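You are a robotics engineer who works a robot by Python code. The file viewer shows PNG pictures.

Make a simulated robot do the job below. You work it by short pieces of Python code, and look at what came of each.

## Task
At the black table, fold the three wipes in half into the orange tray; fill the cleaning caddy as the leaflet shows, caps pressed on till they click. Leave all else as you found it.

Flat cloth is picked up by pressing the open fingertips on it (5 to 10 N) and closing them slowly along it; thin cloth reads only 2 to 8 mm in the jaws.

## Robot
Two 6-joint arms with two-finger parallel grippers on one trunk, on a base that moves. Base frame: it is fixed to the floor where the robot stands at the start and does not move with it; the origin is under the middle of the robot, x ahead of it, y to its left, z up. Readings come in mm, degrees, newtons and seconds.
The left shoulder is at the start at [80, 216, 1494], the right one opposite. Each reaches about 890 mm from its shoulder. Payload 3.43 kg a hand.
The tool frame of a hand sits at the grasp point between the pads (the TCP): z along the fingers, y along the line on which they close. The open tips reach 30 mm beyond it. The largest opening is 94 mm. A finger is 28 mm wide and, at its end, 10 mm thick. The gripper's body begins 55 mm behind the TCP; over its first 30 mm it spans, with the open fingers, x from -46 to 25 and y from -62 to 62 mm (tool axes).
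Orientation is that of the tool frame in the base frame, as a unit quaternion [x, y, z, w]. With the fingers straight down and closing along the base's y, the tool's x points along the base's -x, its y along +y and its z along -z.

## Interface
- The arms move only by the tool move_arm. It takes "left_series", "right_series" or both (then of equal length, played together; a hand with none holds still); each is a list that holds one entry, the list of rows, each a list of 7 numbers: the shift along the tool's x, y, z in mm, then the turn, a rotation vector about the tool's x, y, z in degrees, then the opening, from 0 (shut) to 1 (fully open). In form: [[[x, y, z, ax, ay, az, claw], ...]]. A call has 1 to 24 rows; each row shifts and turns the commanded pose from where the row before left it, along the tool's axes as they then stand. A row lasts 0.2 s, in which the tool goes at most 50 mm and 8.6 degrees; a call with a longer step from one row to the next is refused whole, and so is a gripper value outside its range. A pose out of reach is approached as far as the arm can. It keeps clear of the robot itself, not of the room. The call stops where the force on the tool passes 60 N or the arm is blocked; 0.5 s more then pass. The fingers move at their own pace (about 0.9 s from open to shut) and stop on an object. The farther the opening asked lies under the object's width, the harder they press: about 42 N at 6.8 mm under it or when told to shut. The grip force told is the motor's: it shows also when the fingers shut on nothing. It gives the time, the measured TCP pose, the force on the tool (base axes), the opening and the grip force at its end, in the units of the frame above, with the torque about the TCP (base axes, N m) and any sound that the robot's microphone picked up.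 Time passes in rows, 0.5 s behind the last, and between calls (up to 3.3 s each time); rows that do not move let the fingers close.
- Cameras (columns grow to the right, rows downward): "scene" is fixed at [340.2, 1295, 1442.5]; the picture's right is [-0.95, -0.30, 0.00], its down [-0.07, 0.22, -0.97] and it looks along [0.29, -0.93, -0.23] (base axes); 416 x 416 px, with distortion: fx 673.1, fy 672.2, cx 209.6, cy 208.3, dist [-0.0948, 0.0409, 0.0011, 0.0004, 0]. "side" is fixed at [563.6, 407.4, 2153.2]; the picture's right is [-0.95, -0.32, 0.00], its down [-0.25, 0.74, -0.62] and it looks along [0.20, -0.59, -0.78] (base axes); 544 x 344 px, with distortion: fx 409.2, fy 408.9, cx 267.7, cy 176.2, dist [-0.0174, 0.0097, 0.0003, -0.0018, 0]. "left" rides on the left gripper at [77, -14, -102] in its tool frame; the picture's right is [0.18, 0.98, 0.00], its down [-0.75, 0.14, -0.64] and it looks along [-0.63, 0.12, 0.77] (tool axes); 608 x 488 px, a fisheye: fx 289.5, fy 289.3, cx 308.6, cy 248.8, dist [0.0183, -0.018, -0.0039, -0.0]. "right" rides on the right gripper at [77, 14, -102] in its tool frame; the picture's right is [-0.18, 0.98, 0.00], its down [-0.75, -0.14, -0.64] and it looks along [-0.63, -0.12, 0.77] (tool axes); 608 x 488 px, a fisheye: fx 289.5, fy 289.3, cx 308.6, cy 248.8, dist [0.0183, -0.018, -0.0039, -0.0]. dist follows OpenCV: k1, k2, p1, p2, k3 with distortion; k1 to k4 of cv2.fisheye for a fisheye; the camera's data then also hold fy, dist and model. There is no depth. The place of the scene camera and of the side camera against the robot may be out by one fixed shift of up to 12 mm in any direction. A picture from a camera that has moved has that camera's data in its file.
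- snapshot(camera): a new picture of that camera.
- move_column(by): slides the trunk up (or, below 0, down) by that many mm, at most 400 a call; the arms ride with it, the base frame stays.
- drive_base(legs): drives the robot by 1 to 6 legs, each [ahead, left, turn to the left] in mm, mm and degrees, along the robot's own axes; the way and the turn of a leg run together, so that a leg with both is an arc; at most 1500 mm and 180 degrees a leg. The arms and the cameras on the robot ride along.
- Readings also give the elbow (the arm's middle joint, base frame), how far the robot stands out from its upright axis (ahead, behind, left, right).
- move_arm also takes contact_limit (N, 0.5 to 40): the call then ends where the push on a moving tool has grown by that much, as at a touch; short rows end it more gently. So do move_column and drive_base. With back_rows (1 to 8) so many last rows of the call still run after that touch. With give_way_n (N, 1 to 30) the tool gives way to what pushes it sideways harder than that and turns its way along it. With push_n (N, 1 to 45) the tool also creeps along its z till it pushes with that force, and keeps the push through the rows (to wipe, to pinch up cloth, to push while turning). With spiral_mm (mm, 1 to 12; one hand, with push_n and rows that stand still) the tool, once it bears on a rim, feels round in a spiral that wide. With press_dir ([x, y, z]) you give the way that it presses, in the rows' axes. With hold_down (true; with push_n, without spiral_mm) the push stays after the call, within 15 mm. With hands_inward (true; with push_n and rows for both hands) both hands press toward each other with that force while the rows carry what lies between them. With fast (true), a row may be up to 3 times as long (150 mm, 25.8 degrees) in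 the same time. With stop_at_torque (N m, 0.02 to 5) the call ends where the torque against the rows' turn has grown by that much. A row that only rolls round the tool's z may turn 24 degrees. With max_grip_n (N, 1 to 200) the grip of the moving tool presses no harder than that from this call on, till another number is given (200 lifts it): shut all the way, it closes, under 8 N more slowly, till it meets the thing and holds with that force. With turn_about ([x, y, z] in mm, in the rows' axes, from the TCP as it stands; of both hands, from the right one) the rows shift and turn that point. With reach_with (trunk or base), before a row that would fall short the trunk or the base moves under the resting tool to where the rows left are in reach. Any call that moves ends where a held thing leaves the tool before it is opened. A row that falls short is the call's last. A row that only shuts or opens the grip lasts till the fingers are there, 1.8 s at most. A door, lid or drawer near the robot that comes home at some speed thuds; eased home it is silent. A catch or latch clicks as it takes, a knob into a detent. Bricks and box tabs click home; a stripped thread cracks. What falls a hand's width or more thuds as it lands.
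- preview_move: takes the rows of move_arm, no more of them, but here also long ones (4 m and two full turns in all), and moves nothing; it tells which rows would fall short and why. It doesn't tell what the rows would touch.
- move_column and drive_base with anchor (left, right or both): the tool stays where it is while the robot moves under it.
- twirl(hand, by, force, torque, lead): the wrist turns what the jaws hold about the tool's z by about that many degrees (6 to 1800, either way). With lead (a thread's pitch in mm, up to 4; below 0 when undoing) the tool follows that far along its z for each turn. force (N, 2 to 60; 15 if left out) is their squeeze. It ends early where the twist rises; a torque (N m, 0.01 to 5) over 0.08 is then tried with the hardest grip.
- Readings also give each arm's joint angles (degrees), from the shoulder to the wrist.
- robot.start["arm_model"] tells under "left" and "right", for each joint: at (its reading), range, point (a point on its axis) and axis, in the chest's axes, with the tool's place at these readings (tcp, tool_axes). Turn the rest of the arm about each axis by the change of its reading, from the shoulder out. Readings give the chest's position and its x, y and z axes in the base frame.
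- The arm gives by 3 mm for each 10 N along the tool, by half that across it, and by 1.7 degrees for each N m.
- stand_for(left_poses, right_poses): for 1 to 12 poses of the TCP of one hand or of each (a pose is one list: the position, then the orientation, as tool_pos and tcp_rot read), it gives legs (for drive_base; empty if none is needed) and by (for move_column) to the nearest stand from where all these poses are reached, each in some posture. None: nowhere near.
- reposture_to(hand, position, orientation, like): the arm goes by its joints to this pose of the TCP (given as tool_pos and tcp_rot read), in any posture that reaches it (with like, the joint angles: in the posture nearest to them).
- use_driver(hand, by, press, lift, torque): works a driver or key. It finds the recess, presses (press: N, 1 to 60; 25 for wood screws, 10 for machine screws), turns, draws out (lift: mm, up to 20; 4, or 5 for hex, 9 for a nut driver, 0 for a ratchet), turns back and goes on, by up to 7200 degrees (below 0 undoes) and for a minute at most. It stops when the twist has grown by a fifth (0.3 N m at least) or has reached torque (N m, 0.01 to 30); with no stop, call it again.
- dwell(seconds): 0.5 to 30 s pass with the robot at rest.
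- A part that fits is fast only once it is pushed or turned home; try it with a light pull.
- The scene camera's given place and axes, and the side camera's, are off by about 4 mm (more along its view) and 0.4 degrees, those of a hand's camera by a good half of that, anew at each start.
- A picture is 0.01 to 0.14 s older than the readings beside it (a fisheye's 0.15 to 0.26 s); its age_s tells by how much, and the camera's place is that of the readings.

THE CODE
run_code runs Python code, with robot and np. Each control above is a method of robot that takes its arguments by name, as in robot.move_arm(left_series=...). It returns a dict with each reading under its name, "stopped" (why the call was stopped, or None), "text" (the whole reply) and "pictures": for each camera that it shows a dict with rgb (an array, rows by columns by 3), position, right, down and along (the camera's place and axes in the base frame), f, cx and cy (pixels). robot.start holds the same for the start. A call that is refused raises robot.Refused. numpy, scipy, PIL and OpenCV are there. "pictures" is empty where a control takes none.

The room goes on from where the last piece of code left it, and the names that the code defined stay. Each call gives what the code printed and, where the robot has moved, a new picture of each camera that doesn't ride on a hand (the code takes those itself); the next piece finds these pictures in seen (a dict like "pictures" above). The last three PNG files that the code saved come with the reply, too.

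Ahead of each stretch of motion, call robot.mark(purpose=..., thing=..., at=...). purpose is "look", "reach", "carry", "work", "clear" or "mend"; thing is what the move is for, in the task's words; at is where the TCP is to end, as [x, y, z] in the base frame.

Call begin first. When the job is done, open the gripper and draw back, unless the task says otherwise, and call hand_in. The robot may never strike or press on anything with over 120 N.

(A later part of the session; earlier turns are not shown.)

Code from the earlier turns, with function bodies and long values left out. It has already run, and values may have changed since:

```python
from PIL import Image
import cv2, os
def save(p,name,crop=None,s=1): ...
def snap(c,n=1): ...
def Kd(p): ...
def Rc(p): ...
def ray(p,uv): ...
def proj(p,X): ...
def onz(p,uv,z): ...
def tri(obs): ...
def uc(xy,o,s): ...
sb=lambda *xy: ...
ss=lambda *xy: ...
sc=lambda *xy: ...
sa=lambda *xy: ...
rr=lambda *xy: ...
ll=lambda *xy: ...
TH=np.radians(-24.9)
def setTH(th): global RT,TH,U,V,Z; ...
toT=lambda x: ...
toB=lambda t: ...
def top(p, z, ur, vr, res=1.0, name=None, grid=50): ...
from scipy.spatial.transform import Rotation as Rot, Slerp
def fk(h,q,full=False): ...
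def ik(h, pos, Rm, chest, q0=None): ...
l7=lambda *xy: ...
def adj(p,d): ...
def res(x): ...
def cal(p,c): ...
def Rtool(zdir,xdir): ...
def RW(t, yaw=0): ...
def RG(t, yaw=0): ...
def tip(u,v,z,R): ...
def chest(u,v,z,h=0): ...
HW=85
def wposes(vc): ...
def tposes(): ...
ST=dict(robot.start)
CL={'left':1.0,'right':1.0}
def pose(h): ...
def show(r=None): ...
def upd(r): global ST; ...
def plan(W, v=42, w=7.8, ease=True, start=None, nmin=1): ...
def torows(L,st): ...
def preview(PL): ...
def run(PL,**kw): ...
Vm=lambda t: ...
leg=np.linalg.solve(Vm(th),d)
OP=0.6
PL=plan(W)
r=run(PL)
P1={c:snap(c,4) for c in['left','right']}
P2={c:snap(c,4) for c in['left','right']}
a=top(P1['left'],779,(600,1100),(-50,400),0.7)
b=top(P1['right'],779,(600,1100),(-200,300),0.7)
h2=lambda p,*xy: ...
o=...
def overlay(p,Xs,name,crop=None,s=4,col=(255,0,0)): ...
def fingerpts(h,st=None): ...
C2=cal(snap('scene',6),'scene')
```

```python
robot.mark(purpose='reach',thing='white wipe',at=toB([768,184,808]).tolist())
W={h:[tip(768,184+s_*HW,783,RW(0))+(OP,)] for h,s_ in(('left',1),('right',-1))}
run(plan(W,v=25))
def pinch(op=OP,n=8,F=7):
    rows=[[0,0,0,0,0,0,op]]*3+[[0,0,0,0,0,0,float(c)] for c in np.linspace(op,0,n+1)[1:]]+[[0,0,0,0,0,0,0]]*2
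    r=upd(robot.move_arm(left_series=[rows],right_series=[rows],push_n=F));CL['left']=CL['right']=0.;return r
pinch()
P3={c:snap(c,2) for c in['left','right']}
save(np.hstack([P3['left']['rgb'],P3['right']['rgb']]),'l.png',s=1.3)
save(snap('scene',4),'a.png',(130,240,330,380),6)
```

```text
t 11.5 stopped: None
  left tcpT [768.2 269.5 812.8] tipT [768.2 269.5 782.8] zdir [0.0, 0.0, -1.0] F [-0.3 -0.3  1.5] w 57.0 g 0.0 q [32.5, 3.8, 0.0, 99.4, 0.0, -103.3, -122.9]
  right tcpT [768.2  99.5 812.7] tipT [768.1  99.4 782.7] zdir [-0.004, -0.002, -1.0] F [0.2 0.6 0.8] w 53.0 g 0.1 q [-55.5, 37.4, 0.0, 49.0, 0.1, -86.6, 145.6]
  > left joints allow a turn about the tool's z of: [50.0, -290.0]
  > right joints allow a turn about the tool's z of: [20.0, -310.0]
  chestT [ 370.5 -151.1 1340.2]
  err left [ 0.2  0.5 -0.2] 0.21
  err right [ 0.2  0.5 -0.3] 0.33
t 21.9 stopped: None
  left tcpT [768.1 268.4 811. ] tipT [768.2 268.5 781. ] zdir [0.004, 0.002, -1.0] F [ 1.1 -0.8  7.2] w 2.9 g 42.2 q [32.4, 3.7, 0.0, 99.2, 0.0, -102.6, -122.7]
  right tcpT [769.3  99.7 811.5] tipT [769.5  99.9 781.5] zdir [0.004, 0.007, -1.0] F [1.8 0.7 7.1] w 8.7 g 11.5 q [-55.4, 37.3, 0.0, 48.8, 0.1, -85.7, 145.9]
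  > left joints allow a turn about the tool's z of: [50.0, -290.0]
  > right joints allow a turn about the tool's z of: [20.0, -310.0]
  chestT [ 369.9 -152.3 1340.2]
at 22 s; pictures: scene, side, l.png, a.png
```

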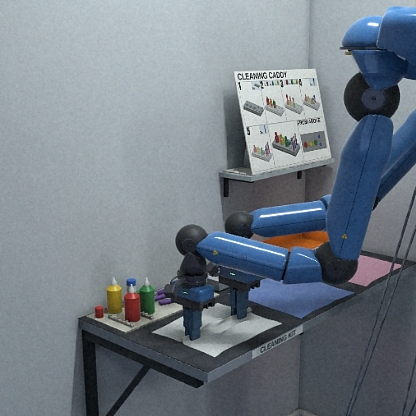

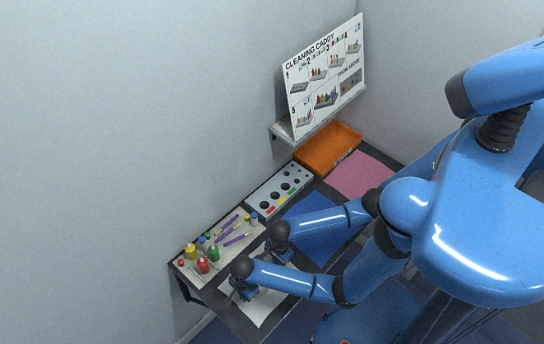

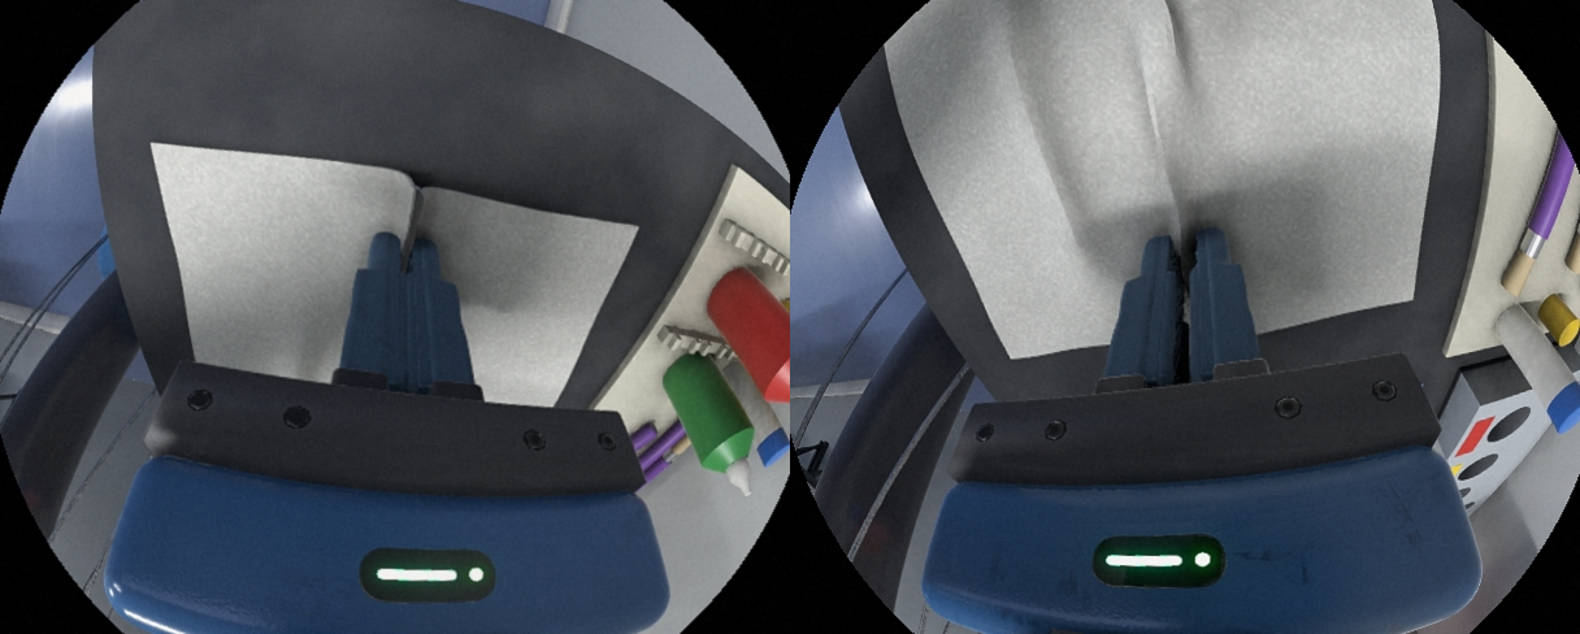

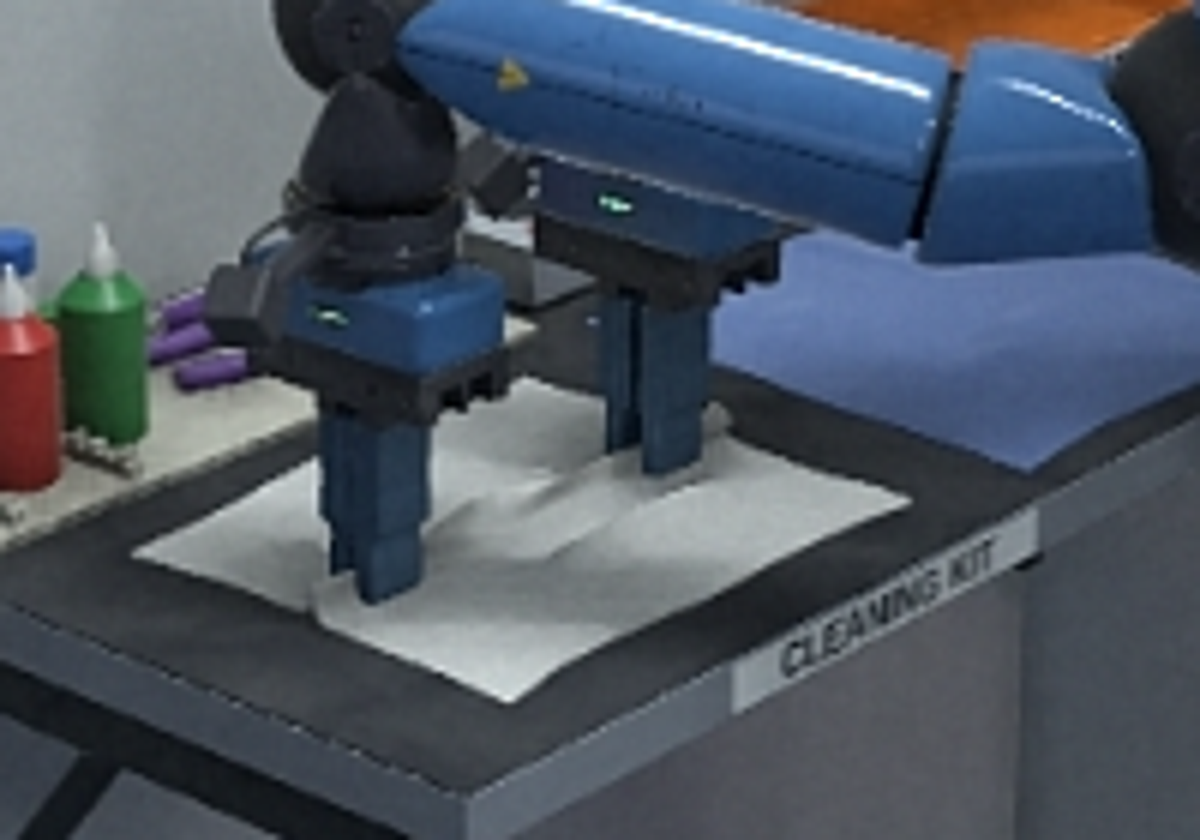

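```python
r=robot.snapshot(camera='right');print(r['text']);print([k for k in r])
save(r['pictures']['right'],'r.png',(200,100,420,320),5)
```

```text
taken
['stopped', 'text', 'taken', 'pictures']
at 22 s; pictures: r.png
```

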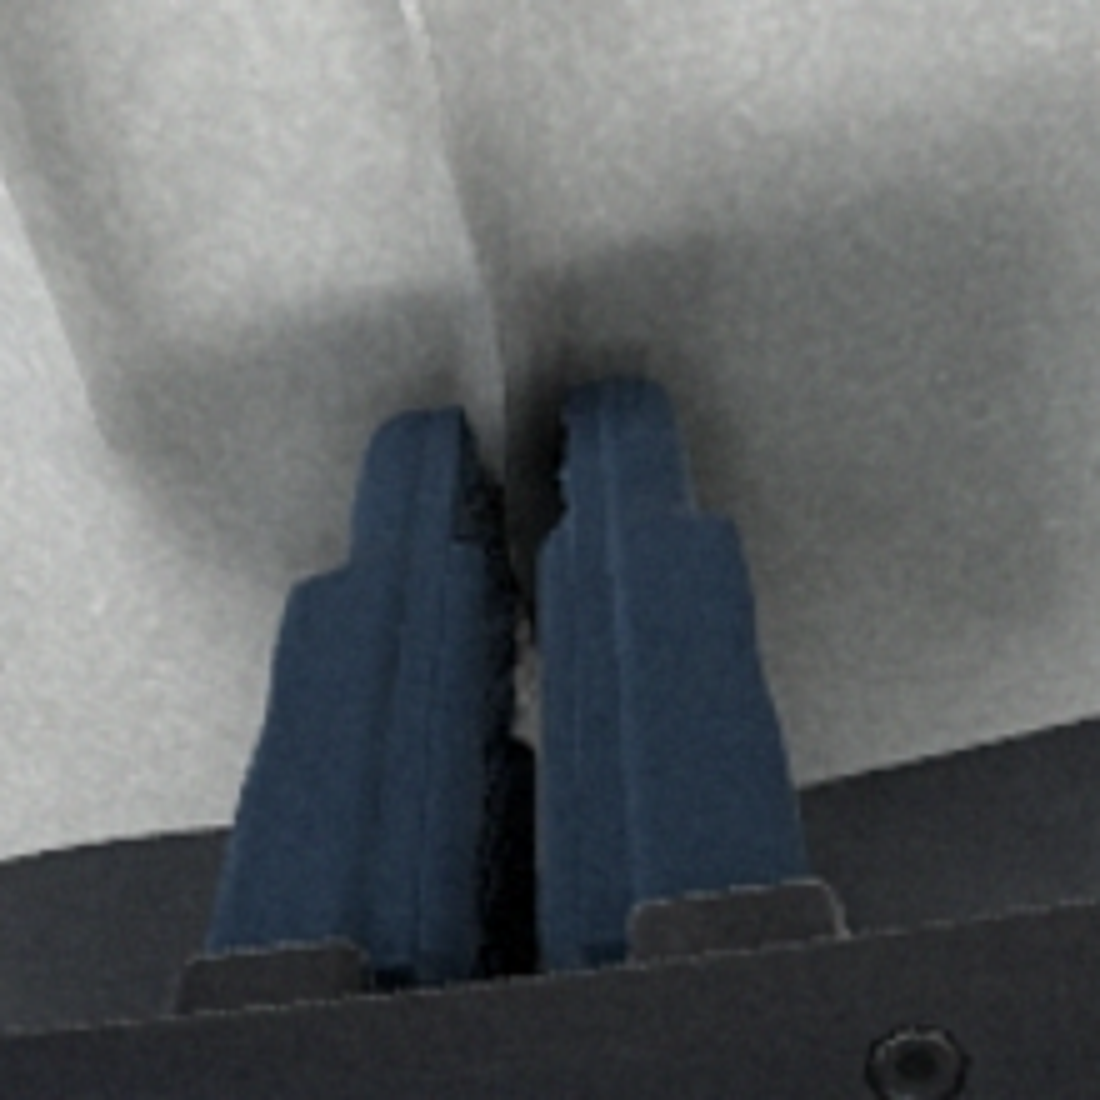

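```python
upd(robot.dwell(seconds=0.5))
```

```text
t 22.4 stopped: None
  left tcpT [768.1 268.4 811. ] tipT [768.2 268.5 781. ] zdir [0.004, 0.002, -1.0] F [ 1.1 -0.6  7.1] w 2.9 g 42.4 q [32.4, 3.7, 0.0, 99.2, 0.0, -102.6, -122.7]
  right tcpT [769.3  99.7 811.5] tipT [769.5  99.9 781.5] zdir [0.004, 0.007, -1.0] F [1.6 0.8 7. ] w 8.7 g 11.5 q [-55.4, 37.3, 0.0, 48.8, 0.1, -85.7, 145.9]
  chestT [ 369.9 -152.3 1340.2]
at 22 s; pictures: scene, side
```

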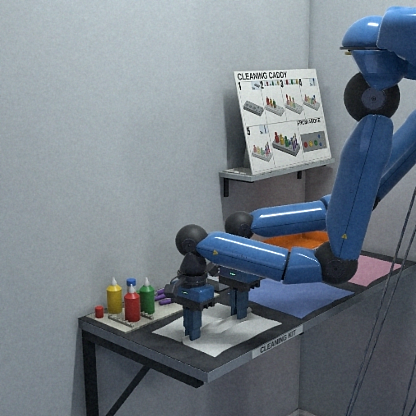

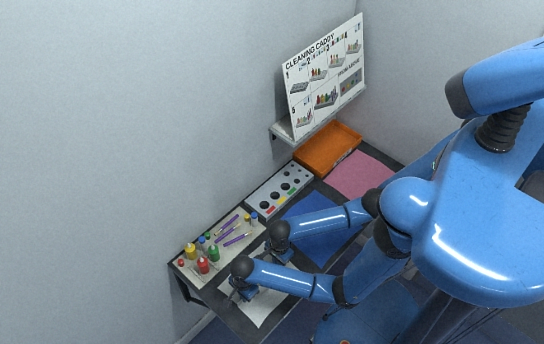

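```python
robot.mark(purpose='work',thing='white wipe',at=ST['right_tool_pos'])
upd(robot.move_arm(right_series=[[[0,0,0,0,0,0,0.0]]]))
```

```text
t 22.7 stopped: None
  left tcpT [768.1 268.4 811. ] tipT [768.2 268.5 781. ] zdir [0.004, 0.002, -1.0] F [ 1.2 -0.7  7.1] w 2.9 g 41.8 q [32.4, 3.7, 0.0, 99.2, 0.0, -102.6, -122.7]
  right tcpT [769.3  99.7 811.5] tipT [769.5  99.9 781.5] zdir [0.004, 0.007, -1.0] F [1.8 0.7 7.2] w 8.7 g 11.4 q [-55.4, 37.3, 0.0, 48.8, 0.1, -85.7, 145.9]
  > right joints allow a turn about the tool's z of: [20.0, -310.0]
  chestT [ 369.9 -152.3 1340.2]
at 23 s; pictures: scene, side
```

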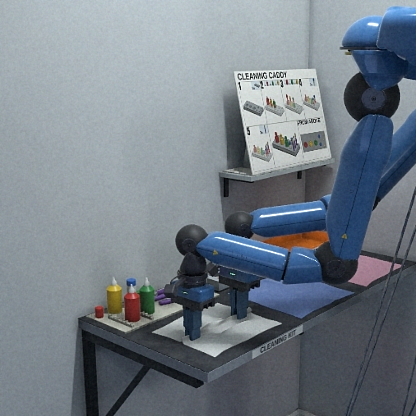

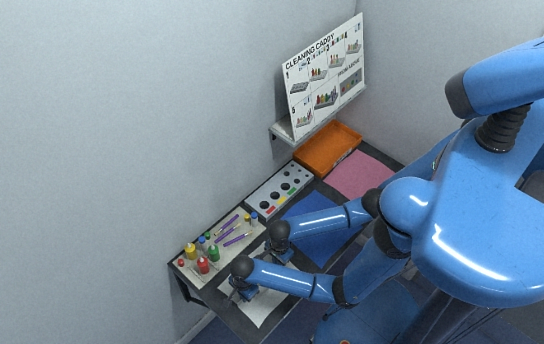

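```python
upd(robot.move_arm(right_series=[[[0,0,0,0,0,0,0.045],[0,0,0,0,0,0,0.0]]]))
```

```text
t 24.6 stopped: stopped in row 1 (right hand): the held thing left the tool; the commanded pose is now the measured one
  left tcpT [768.2 268.5 811.1] tipT [768.2 268.5 781.1] zdir [0.001, 0.002, -1.0] F [-0.6 -0.5  1.8] w 2.9 g 41.5 q [32.3, 3.7, 0.0, 99.4, -0.1, -102.9, -122.5]
  right tcpT [770.1 100.6 811.9] tipT [770.1 100.7 781.9] zdir [0.0, 0.004, -1.0] F [-0.5  0.6  0.9] w 4.4 g 0.9 q [-55.4, 37.5, 0.0, 48.6, 0.2, -85.9, 145.8]
  > right joints allow a turn about the tool's z of: [20.0, -310.0]
  > stopped in row 1 (right hand): the held thing left the tool; the commanded pose is now the measured one
  chestT [ 370.4 -151.1 1340.1]
at 25 s; pictures: scene, side
```

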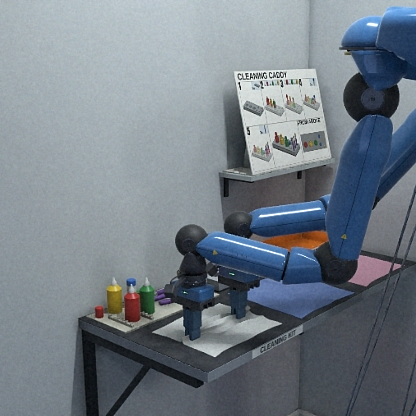

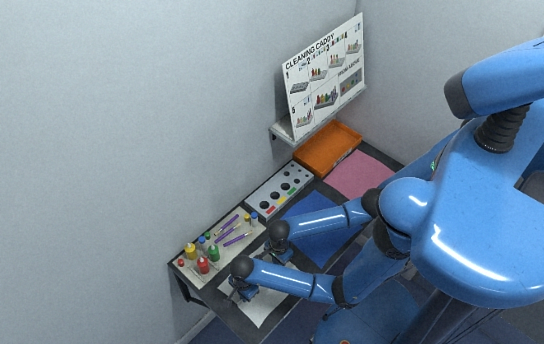

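```python
upd(robot.move_arm(right_series=[[[0,0,0,0,0,0,0.0]]]))
save(snap('right'),'r.png',(160,20,460,320),3.5)
```

```text
t 25.1 stopped: None
  left tcpT [768.2 268.5 811.1] tipT [768.2 268.5 781.1] zdir [0.001, 0.002, -1.0] F [-0.7 -0.7  1.5] w 2.9 g 41.8 q [32.3, 3.7, 0.0, 99.3, -0.1, -102.9, -122.5]
  right tcpT [770.3 100.8 812.1] tipT [770.3 100.9 782.1] zdir [0.0, 0.004, -1.0] F [-0.7  0.9  1. ] w 2.1 g 42.3 q [-55.4, 37.6, 0.0, 48.5, 0.2, -85.8, 145.8]
  > right joints allow a turn about the tool's z of: [20.0, -310.0]
  chestT [ 370.4 -151.2 1340.2]
at 25 s; pictures: scene, side, r.png
```

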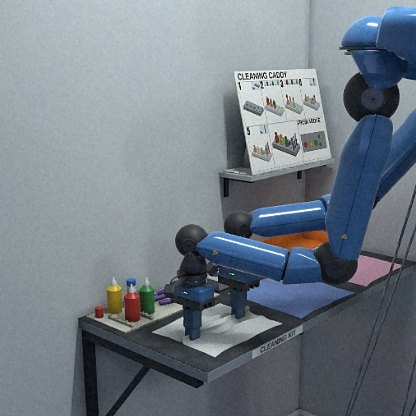

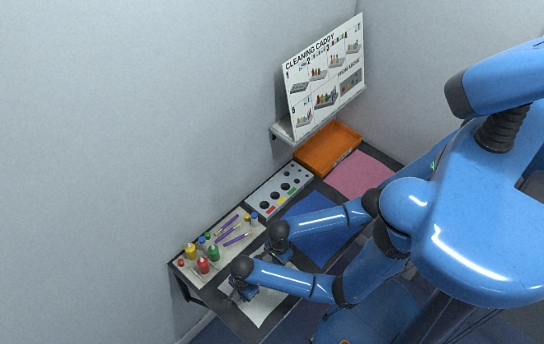

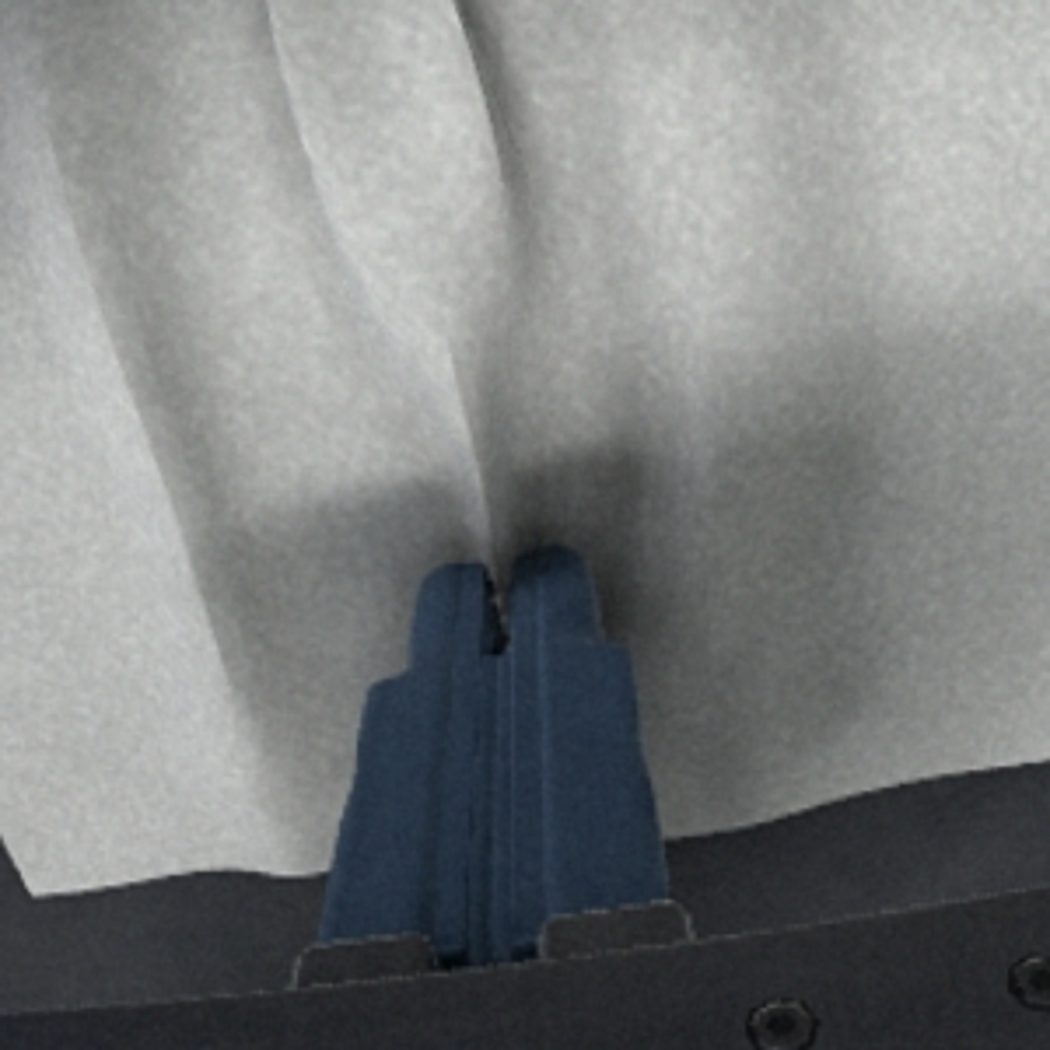

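```python
_plan=plan
def plan(W,**k):
    PL=_plan(W,**k)
    return {h:[(p,R,round(c,3)) for p,R,c in PL[h]] for h in PL}
def both(u,vc,z,t,c,hw=None,yaw=0):
    hw=hw or HW
    d=np.array([-np.sin(np.radians(yaw)),np.cos(np.radians(yaw))])*hw
    return {h:tip(u+s_*d[0],vc+s_*d[1],z,RW(t,yaw))+(c,) for h,s_ in(('left',1),('right',-1))}
def seq(*L): return {h:[x[h] for x in L] for h in L[0]}
robot.mark(purpose='carry',thing='white wipe',at=toB([940,-460,825]).tolist())
HW=84
PL=plan(seq(both(769,184,820,0,0),both(772,184,880,8,0),both(790,160,925,28,0)),v=30);preview(PL)
run(PL)
P3={c:snap(c,2) for c in['left','right']}
save(np.hstack([P3['left']['rgb'],P3['right']['rgb']]),'l.png',s=1.3)
save(snap('scene',4),'a.png',(130,190,330,380),6)
```

```text
8 rows; right hand would fall short: row 4, 5, 6, 7, 8 (row 4: the arm would meet the robot's body; short by 11.0 mm and 2.0 degrees; no clear posture reaches the last pose from here; it does with the base 0.0 mm ahead and 100.0 to the left; it does with the tool turned by [13.0, 6.0, 5.0] degrees about the base axes; with reach_with the robot looks for a place from which the rows are in reach)
t 26.4 stopped: None
  left tcpT [767.5 267.5 903.3] tipT [771.  267.5 873.5] zdir [0.114, 0.0, -0.993] F [ 0.1 -0.9 -1. ] w 2.9 g 42.6 q [34.2, 4.3, 0.0, 115.4, 4.0, -114.3, -122.7]
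  right tcpT [767.4  99.7 891.9] tipT [769.8  99.8 862. ] zdir [0.079, 0.004, -0.997] F [-0.7  1.9  1.6] w 2.1 g 42.1 q [-56.9, 34.5, 0.0, 68.2, -3.7, -100.0, 146.6]
  > right hand out of reach, approached as far as the arm can: row 4 (row 4: the arm would meet the robot's body; short by 11.0 mm and 2.0 degrees)
  > left joints allow a turn about the tool's z of: [50.0, -290.0]
  > right joints allow a turn about the tool's z of: [20.0, -310.0]
  chestT [ 370.1 -151.3 1340.2]
  err left [ -8.4  23.5 -48.2] 21.45
  err right [ -8.5  23.7 -59.6] 23.49
at 27 s; pictures: scene, side, l.png, a.png
```

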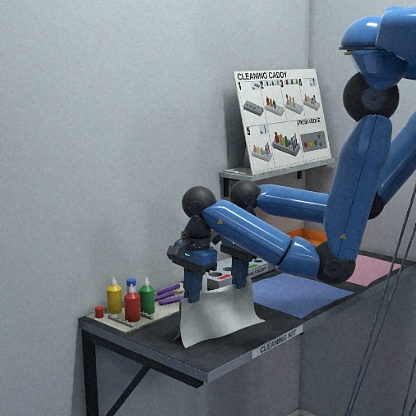

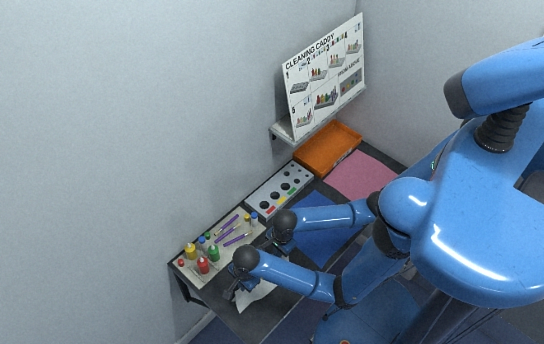

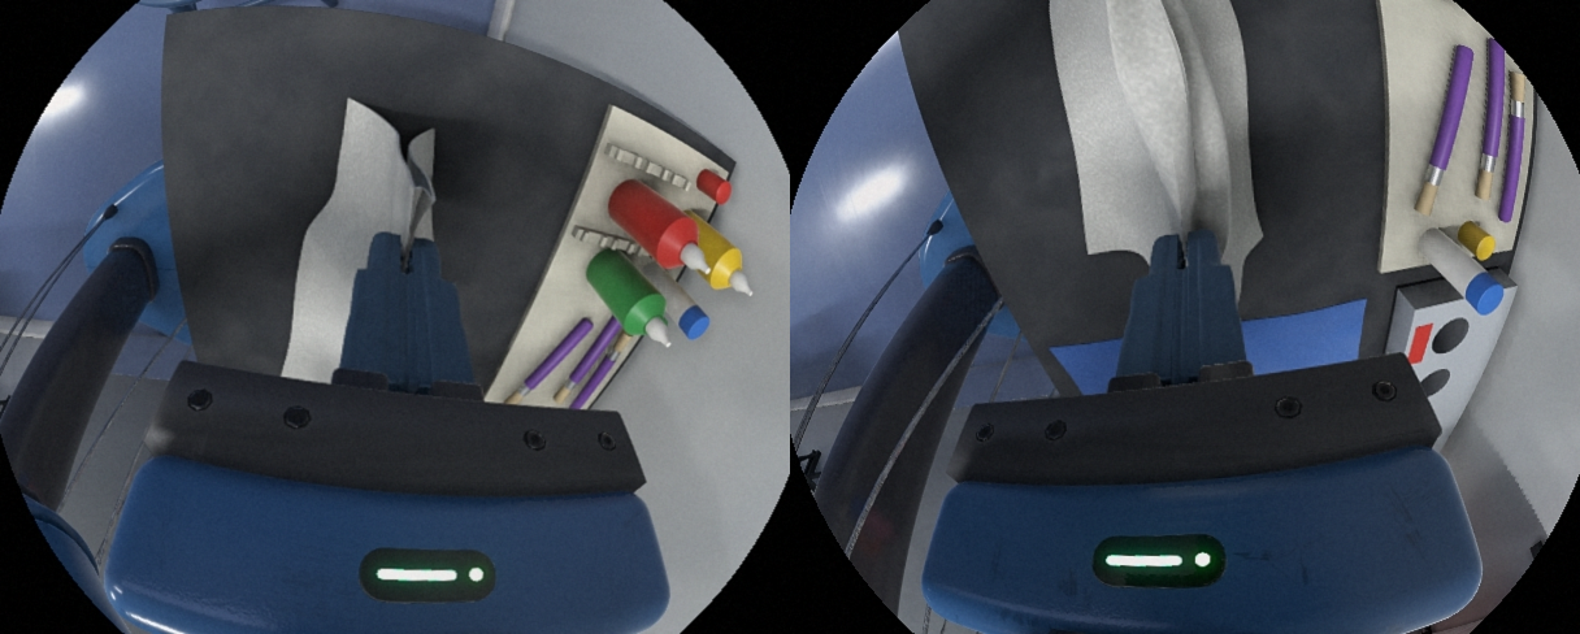

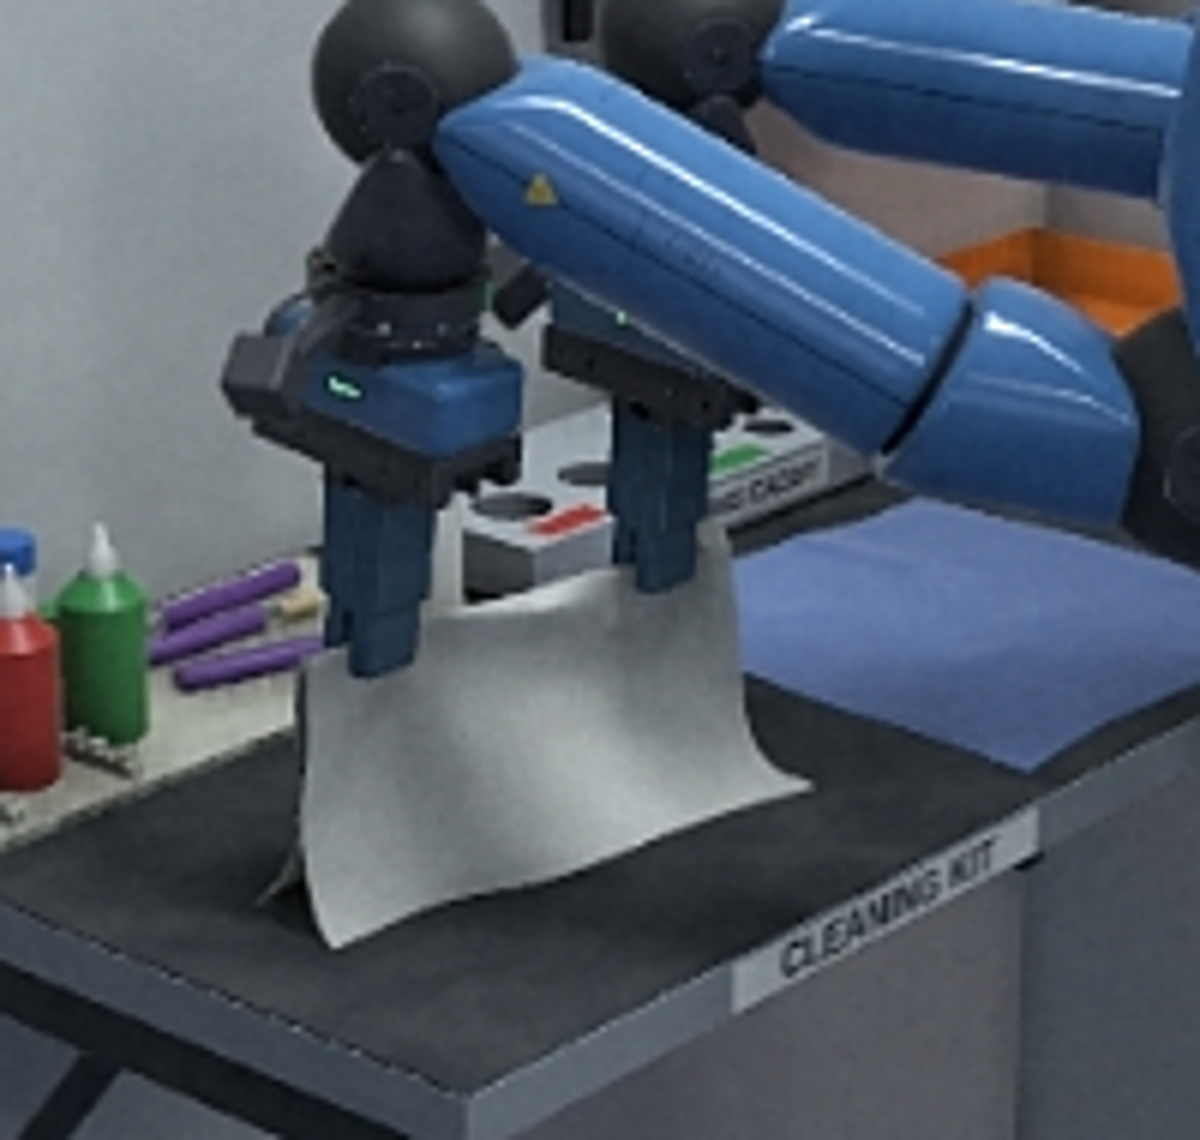

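```python
def preview(PL,quiet=False):
    n=len(next(iter(PL.values())));k=max(1,int(np.ceil(n/24)))
    idx=sorted(set(list(range(k-1,n,k))+[n-1]))
    r=robot.preview_move(**{h+'_series':[torows([PL[h][i] for i in idx],pose(h))] for h in PL})
    ok='every row is in reach' in r['text']
    if not(ok and quiet): print(n,'rows;',r['text'])
    return ok
def go(W,v=42,w=7.8,**kw):
    PL=plan(W,v=v,w=w)
    if not preview(PL,True): raise RuntimeError('not reachable; nothing moved')
    r=run(PL,**kw)
    if 'out of reach' in r['text'] or (r['stopped'] and not kw): raise RuntimeError('stopped')
    return r
preview(plan(seq(both(785,150,900,12,0),both(800,60,935,20,0))))
preview(plan(seq(both(785,150,900,12,0),both(800,60,935,20,0),both(850,-300,935,25,0),both(900,-462,935,35,0),both(970,-462,925,52,0),both(1045,-462,895,60,0))))
preview(plan(seq(both(785,150,900,12,0),both(800,60,935,20,0),both(850,-300,935,25,0),both(900,-462,935,35,0),both(1045,-462,895,60,0),both(945,-462,795,28,0),both(910,-462,860,25,0))))
```

```text
5 rows; every row is in reach
22 rows; every row is in reach
28 rows; every row is in reach
at 27 s; pictures: scene, side
```

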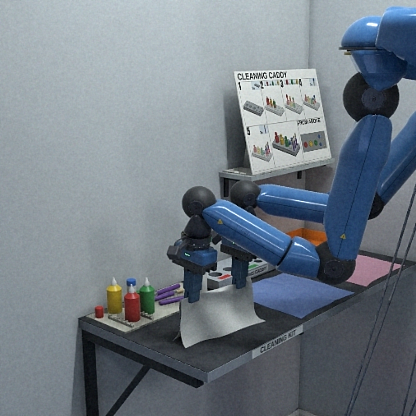

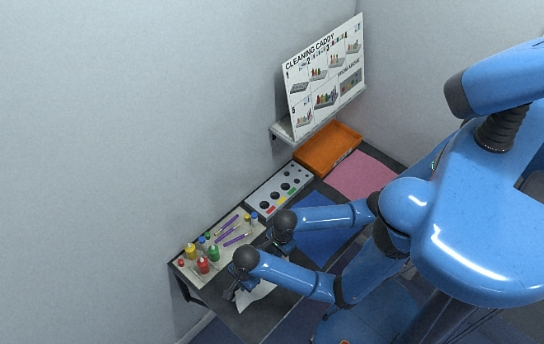

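```python
def boxpts(x0,x1,y0,y1,z0,z1,st=6):
    g=[np.linspace(a,b,max(2,int(abs(b-a)/st)+1)) for a,b in((x0,x1),(y0,y1),(z0,z1))]
    P=np.stack(np.meshgrid(*g,indexing='ij'),-1);m=np.ones(P.shape[:3],bool);m[1:-1,1:-1,1:-1]=False
    return P[m]
def hull(h,w):
    L=[]
    for s in(1,-1):
        L+= [boxpts(-14,14,s*w/2,s*(w/2+10),5,30,3),boxpts(-14,14,s*w/2,s*(w/2+15),-55,5,4)]
    L+=[boxpts(-46,25,-62,62,-112,-55)]
    cy=-14 if h=='left' else 14
    L+=[boxpts(62,100,cy-20,cy+20,-128,-80)]
    a=np.linspace(0,2*np.pi,24,endpoint=False)
    L+=[np.c_[38*np.cos(a),38*np.sin(a),np.full(24,z)] for z in np.arange(-205,-105,10)]
    L+=[np.c_[42*np.cos(e)*np.cos(a),42*np.cos(e)*np.sin(a),np.full(24,-205-42*np.sin(e))] for e in np.linspace(0,1.5,5)]
    return np.vstack(L)
def dbox(P,lo,hi):
    d=np.maximum(np.array(lo)-P,P-np.array(hi));return np.linalg.norm(np.maximum(d,0),axis=1)+np.minimum(d.max(1),0)
def dcyl(P,u,v,r,z0,z1):
    d=np.c_[np.hypot(P[:,0]-u,P[:,1]-v)-r,np.maximum(z0-P[:,2],P[:,2]-z1)];return np.linalg.norm(np.maximum(d,0),axis=1)+np.minimum(d.max(1),0)
OB={'wall':lambda P:1068-P[:,0],'rwall':lambda P:P[:,1]+626,'shelf':lambda P:dbox(P,(946,-630,1048),(1100,-168,1380)),
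'bracket':lambda P:np.minimum(dbox(P,(1050,-200,1000),(1070,-178,1060)),dbox(P,(1050,-605,1000),(1070,-575,1060))),
'table':lambda P:dbox(P,(628,-630,750),(1070,372,779)),
'trayfront':lambda P:dbox(P,(903,-612,770),(907,-316,817)),'trayback':lambda P:dbox(P,(1063,-612,770),(1068,-316,817)),
'caddy':lambda P:dbox(P,(924,-296,770),(1046,0,810))}
def clear(PL,skip=(),lim=25,start=True):
    out={}
    for h in PL:
        L=([pose(h)+(CL[h],)] if start else [])+list(PL[h]);L2=[L[0]]
        for a,b in zip(L[:-1],L[1:]):
            for f in(.33,.66,1): L2.append((a[0]*(1-f)+b[0]*f,a[1]@Rot.from_rotvec(f*Rot.from_matrix(a[1].T@b[1]).as_rotvec()).as_matrix(),a[2]*(1-f)+b[2]*f))
        for i,(p,R,c) in enumerate(L2):
            P=toT(p+hull(h,max(c*94,GW.get(h,0)))@R.T)
            for k,f in OB.items():
                if k in skip: continue
                d=f(P).min()
                if d<lim and d<out.get((h,k),(1e9,))[0]: out[(h,k)]=(round(float(d),1),round(i/3,1))
    print('clearance',out)
GW={}
Wc=seq(both(785,150,900,12,0),both(800,60,935,20,0),both(850,-300,935,25,0),both(885,-465,935,35,0))
clear(plan(Wc),lim=40)
go(Wc)
P3={c:snap(c,3) for c in['left','right']}
save(P3['left'],'l.png',s=2);save(P3['right'],'r.png',s=2)
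save(snap('scene',4),'a.png',(216,140,416,320),6)
```

```text
clearance {('right', 'rwall'): (31.0, 18.0)}
t 30.8 stopped: None
  left tcpT [ 866.7 -380.7  959.4] tipT [ 884.  -380.7  934.9] zdir [0.577, -0.001, -0.817] F [0.2 1.3 2.3] w 2.7 g 42.0 q [-56.3, 32.3, 0.0, 77.7, -28.5, -88.6, -38.8]
  right tcpT [ 869.  -548.9  961.6] tipT [ 886.2 -549.1  937. ] zdir [0.575, -0.007, -0.818] F [-0.9 -0.2 -0.8] w 2.1 g 42.4 q [31.4, 4.7, 0.0, 119.5, 17.0, -92.8, 64.3]
  > left joints allow a turn about the tool's z of: [130.0, -210.0]
  > right joints allow a turn about the tool's z of: [100.0, -230.0]
  chestT [ 370.6 -151.6 1340.2]
  err left [-1.1  0.3 -0.2] 0.23
  err right [1.2 0.1 2. ] 0.53
at 31 s; pictures: scene, side, l.png, r.png, a.png
```

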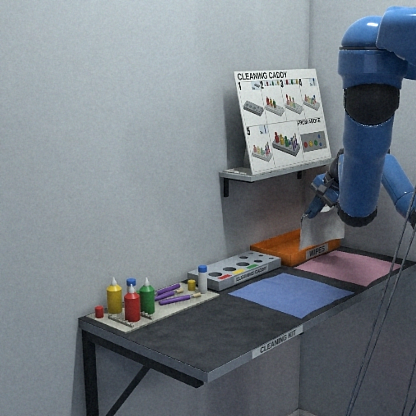

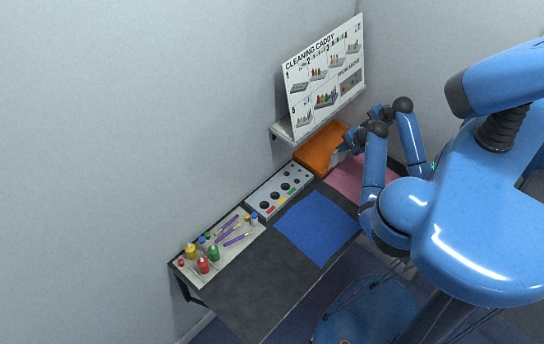

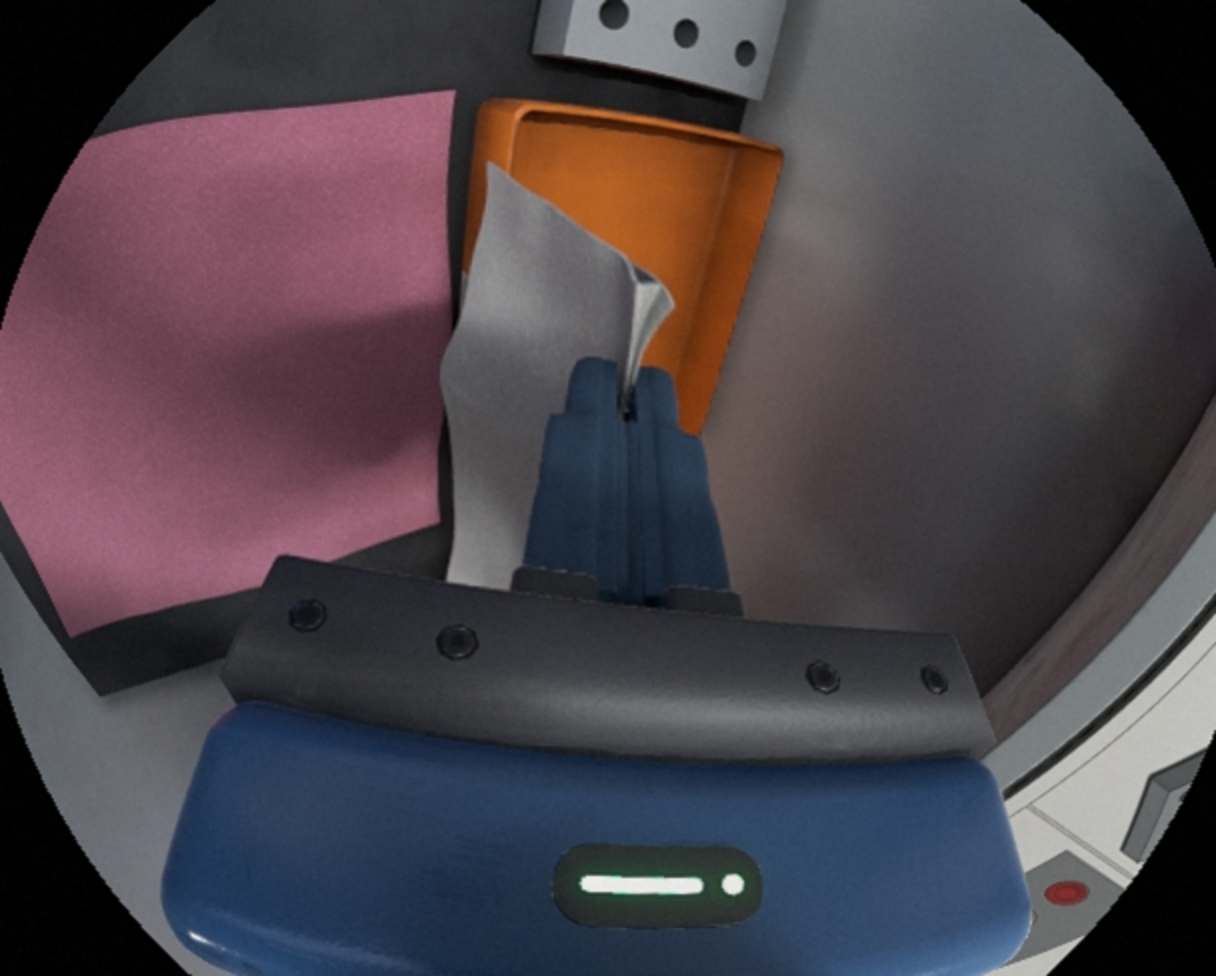

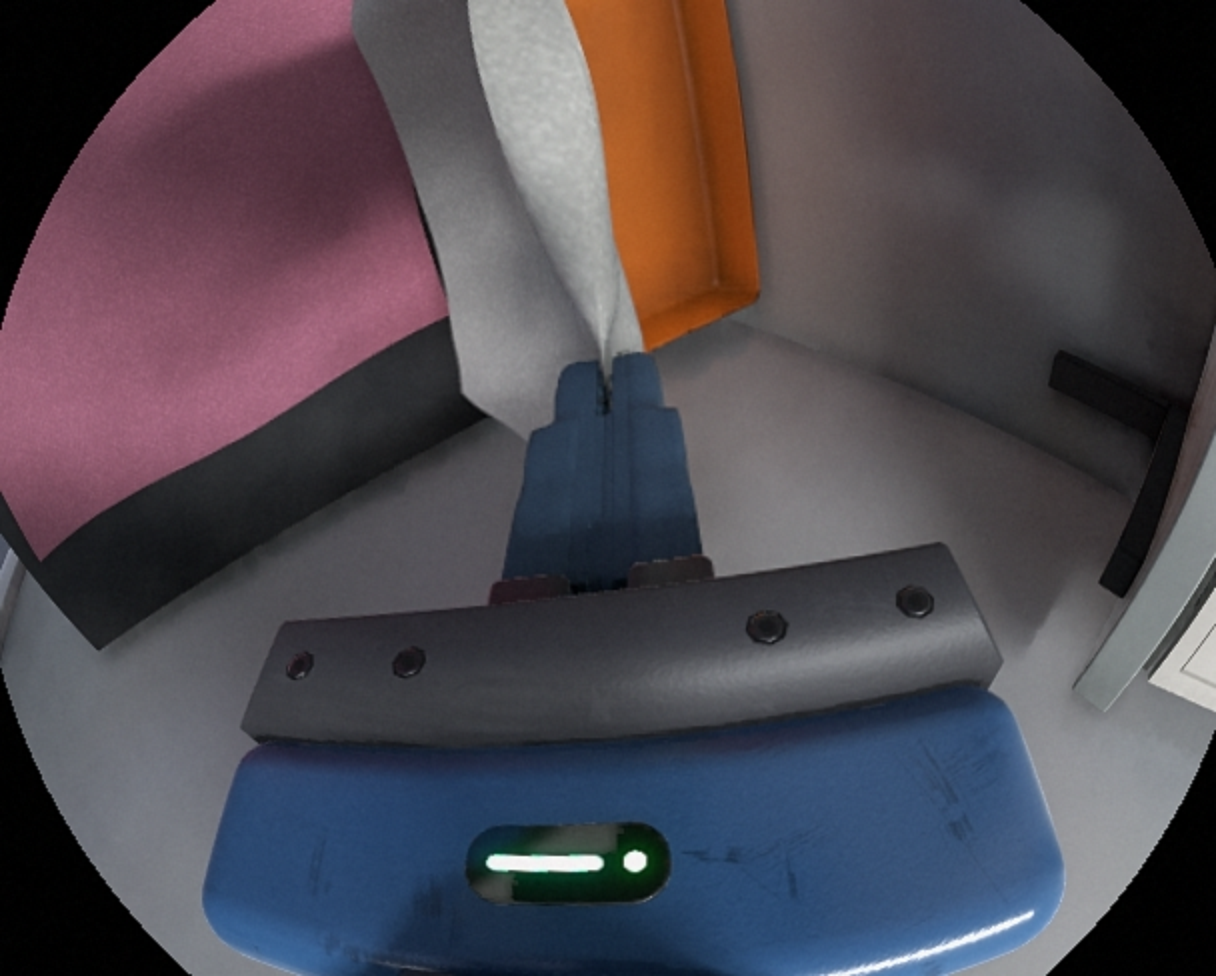

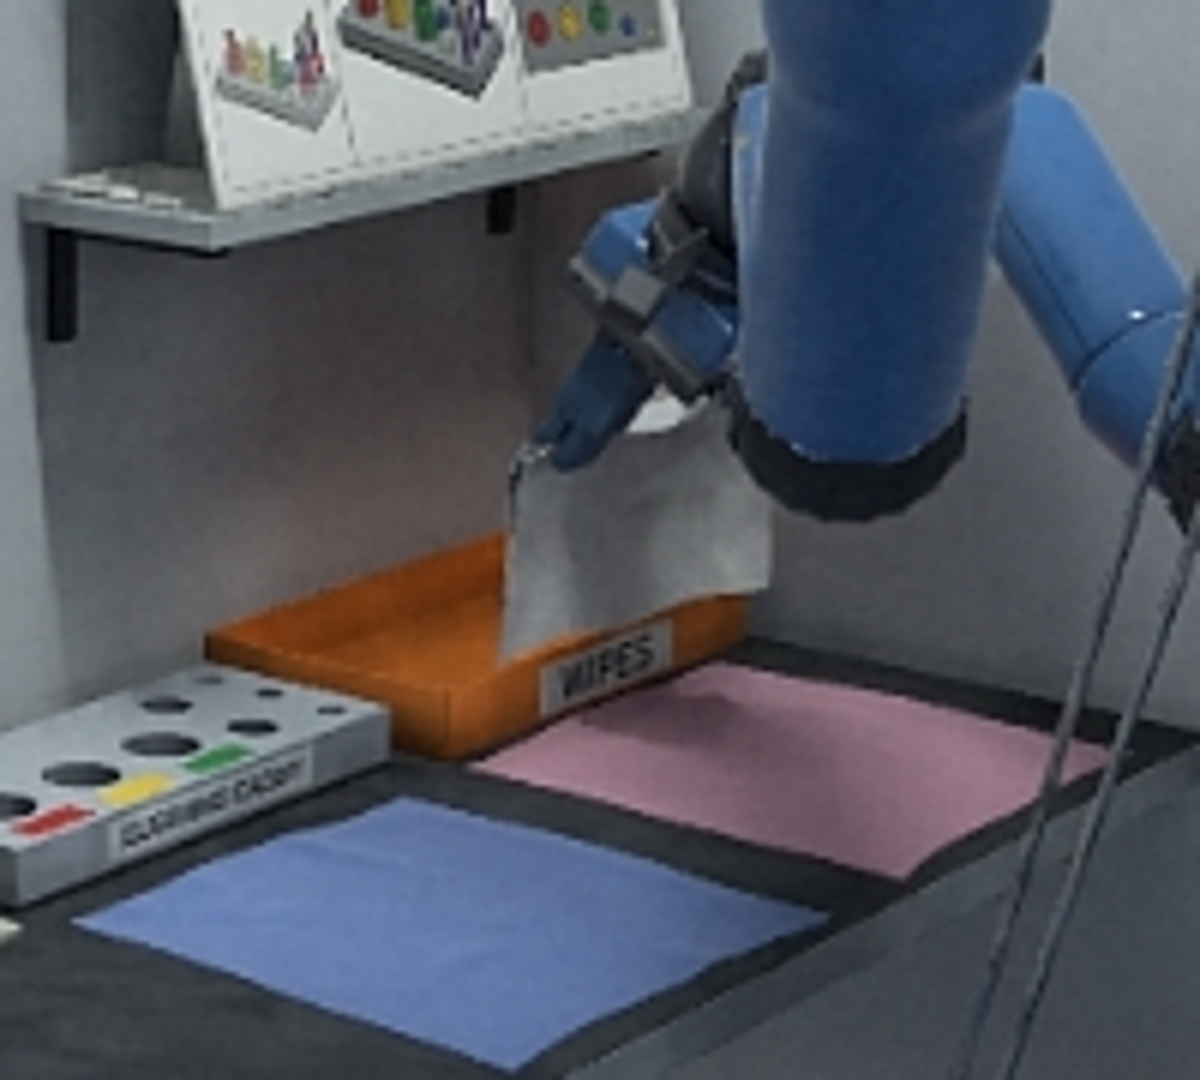

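```python
C3=cal(snap('scene',6),'scene');S3=cal(snap('side',4),'side')
s6=lambda *xy:(C3,uc(xy,(216,140),6))
L3,R3=P3['left'],P3['right']
def T3(name,*o):
    x,e=tri(o);print(name,toT(x),np.array(e));return toT(x)
T3('hemL',h2(L3,489,162),s6(497,668))
T3('hemR',h2(R3,462,393),s6(768,588))
T3('trayBL',h2(L3,783,150),s6(206,636))
T3('trayFL',h2(L3,520,106),s6(447,688))
T3('pinkBL',h2(L3,455,91),s6(470,768))
T3('pinkFR',h2(L3,71,637),h2(R3,42,562))
T3('tabFR',h2(L3,103,695),h2(R3,101,650))
for nm,p,uv,z in[('trayBR',R3,(760,296),816),('trayBRfloor',R3,(716,287),781),('trayBL',L3,(783,150),816),('trayBLfloor',L3,(735,150),781),('trayFL',L3,(520,106),816),('pinkBL',L3,(455,91),780),('pinkBR',L3,(440,523),780),('pinkFR',R3,(42,562),780),('pinkFR',L3,(71,637),780)]:
    print(nm,toT(onz(p,uc(uv,(0,0),2),z)[0]))
a=top(L3,816,(850,1120),(-660,-240),0.6);b=top(R3,816,(850,1120),(-660,-240),0.6);save(np.hstack([a,b]),'a.png')
```

```text
hemL [ 890.9 -336.5  825.8] [0.5 0.5]
hemR [ 875.7 -581.   819.3] [1.3 1.3]
trayBL [1065.6 -314.3  814.6] [0.9 0.9]
trayFL [ 905.4 -314.   817. ] [1. 1.]
pinkBL [ 890.3 -311.5  778.6] [1. 1.]
pinkFR [ 641.9 -558.4  782.8] [0.1 0.1]
tabFR [ 632.  -620.6  780.9] [0.4 0.4]
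trayBR [1066.6 -605.   816. ]
trayBRfloor [1062.2 -605.3  781. ]
trayBL [1065.2 -314.1  816. ]
trayBLfloor [1065.  -323.2  781. ]
trayFL [ 904.9 -314.5  816. ]
pinkBL [ 890.8 -311.   780. ]
pinkBR [ 893.1 -561.3  780. ]
pinkFR [ 640.2 -559.3  780. ]
pinkFR [ 640.1 -561.3  780. ]
at 31 s; pictures: a.png
```

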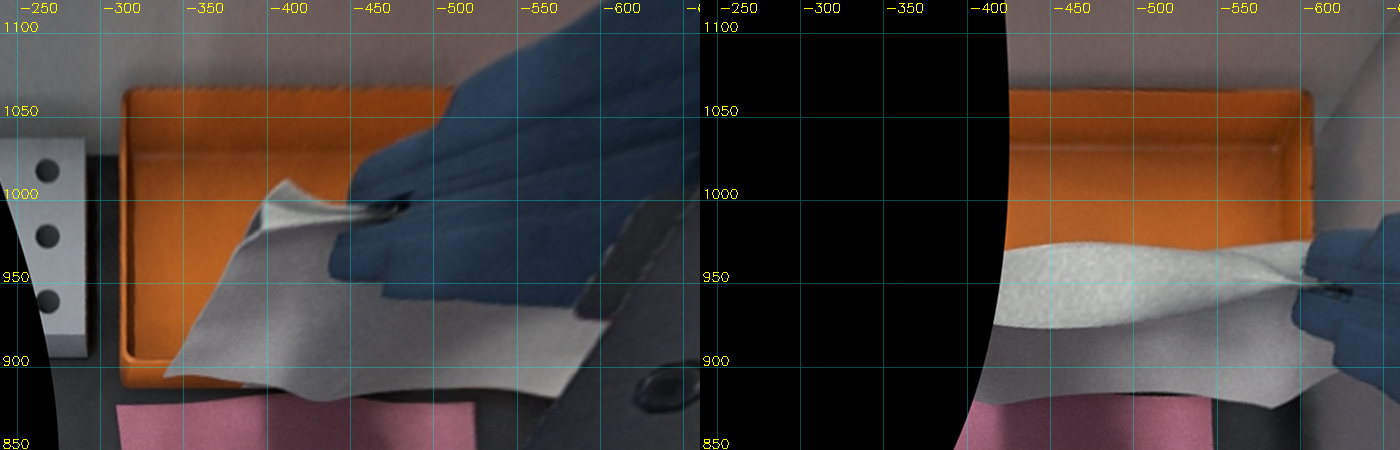

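```python
VC=-465
def lay(vc,dz=0):
    return [both(950,vc,937,46,0),both(1015,vc,925+dz/2,56,0),both(1045,vc,903+dz,57,0),both(1024,vc,872+dz,48,0),both(984,vc,832+dz,32,0),both(943,vc,799+dz,18,0)]
Wl=seq(*lay(VC));PL=plan(Wl,v=20,w=5);clear(PL,lim=40);print(len(PL['left']))
go(Wl,v=20,w=5)
def look2(name='l.png',n=2,s=1.3):
    P={c:snap(c,n) for c in['left','right']}
    save(np.hstack([P['left']['rgb'],P['right']['rgb']]),name,s=s);return P
P4=look2()
save(snap('scene',4),'a.png',(216,160,416,320),6)
```

```text
clearance {('left', 'shelf'): (1.9, 8.0), ('left', 'wall'): (17.6, 9.0), ('left', 'table'): (16.9, 18.0), ('left', 'trayfront'): (13.7, 18.0), ('right', 'rwall'): (31.0, 18.0), ('right', 'shelf'): (1.9, 8.0), ('right', 'wall'): (17.6, 9.0), ('right', 'table'): (16.9, 18.0), ('right', 'trayfront'): (13.7, 18.0)}
18
18 rows; left hand would fall short: row 17 (row 17: the arm is stretched; short by 12.0 mm and 4.0 degrees; the last pose is in reach with the trunk moved by -150.0 mm; with reach_with the robot looks for a place from which the rows are in reach)
Traceback (most recent call last):
  File "code23", line 6, in <module>
    go(Wl,v=20,w=5)
    ~~^^^^^^^^^^^^^
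  File "code20", line 11, in go
    if not preview(PL,True): raise RuntimeError('not reachable; nothing moved')
                             ^^^^^^^^^^^^^^^^^^^^^^^^^^^^^^^^^^^^^^^^^^^^^^^^^^
RuntimeError: not reachable; nothing moved
at 31 s; pictures: scene, side
```

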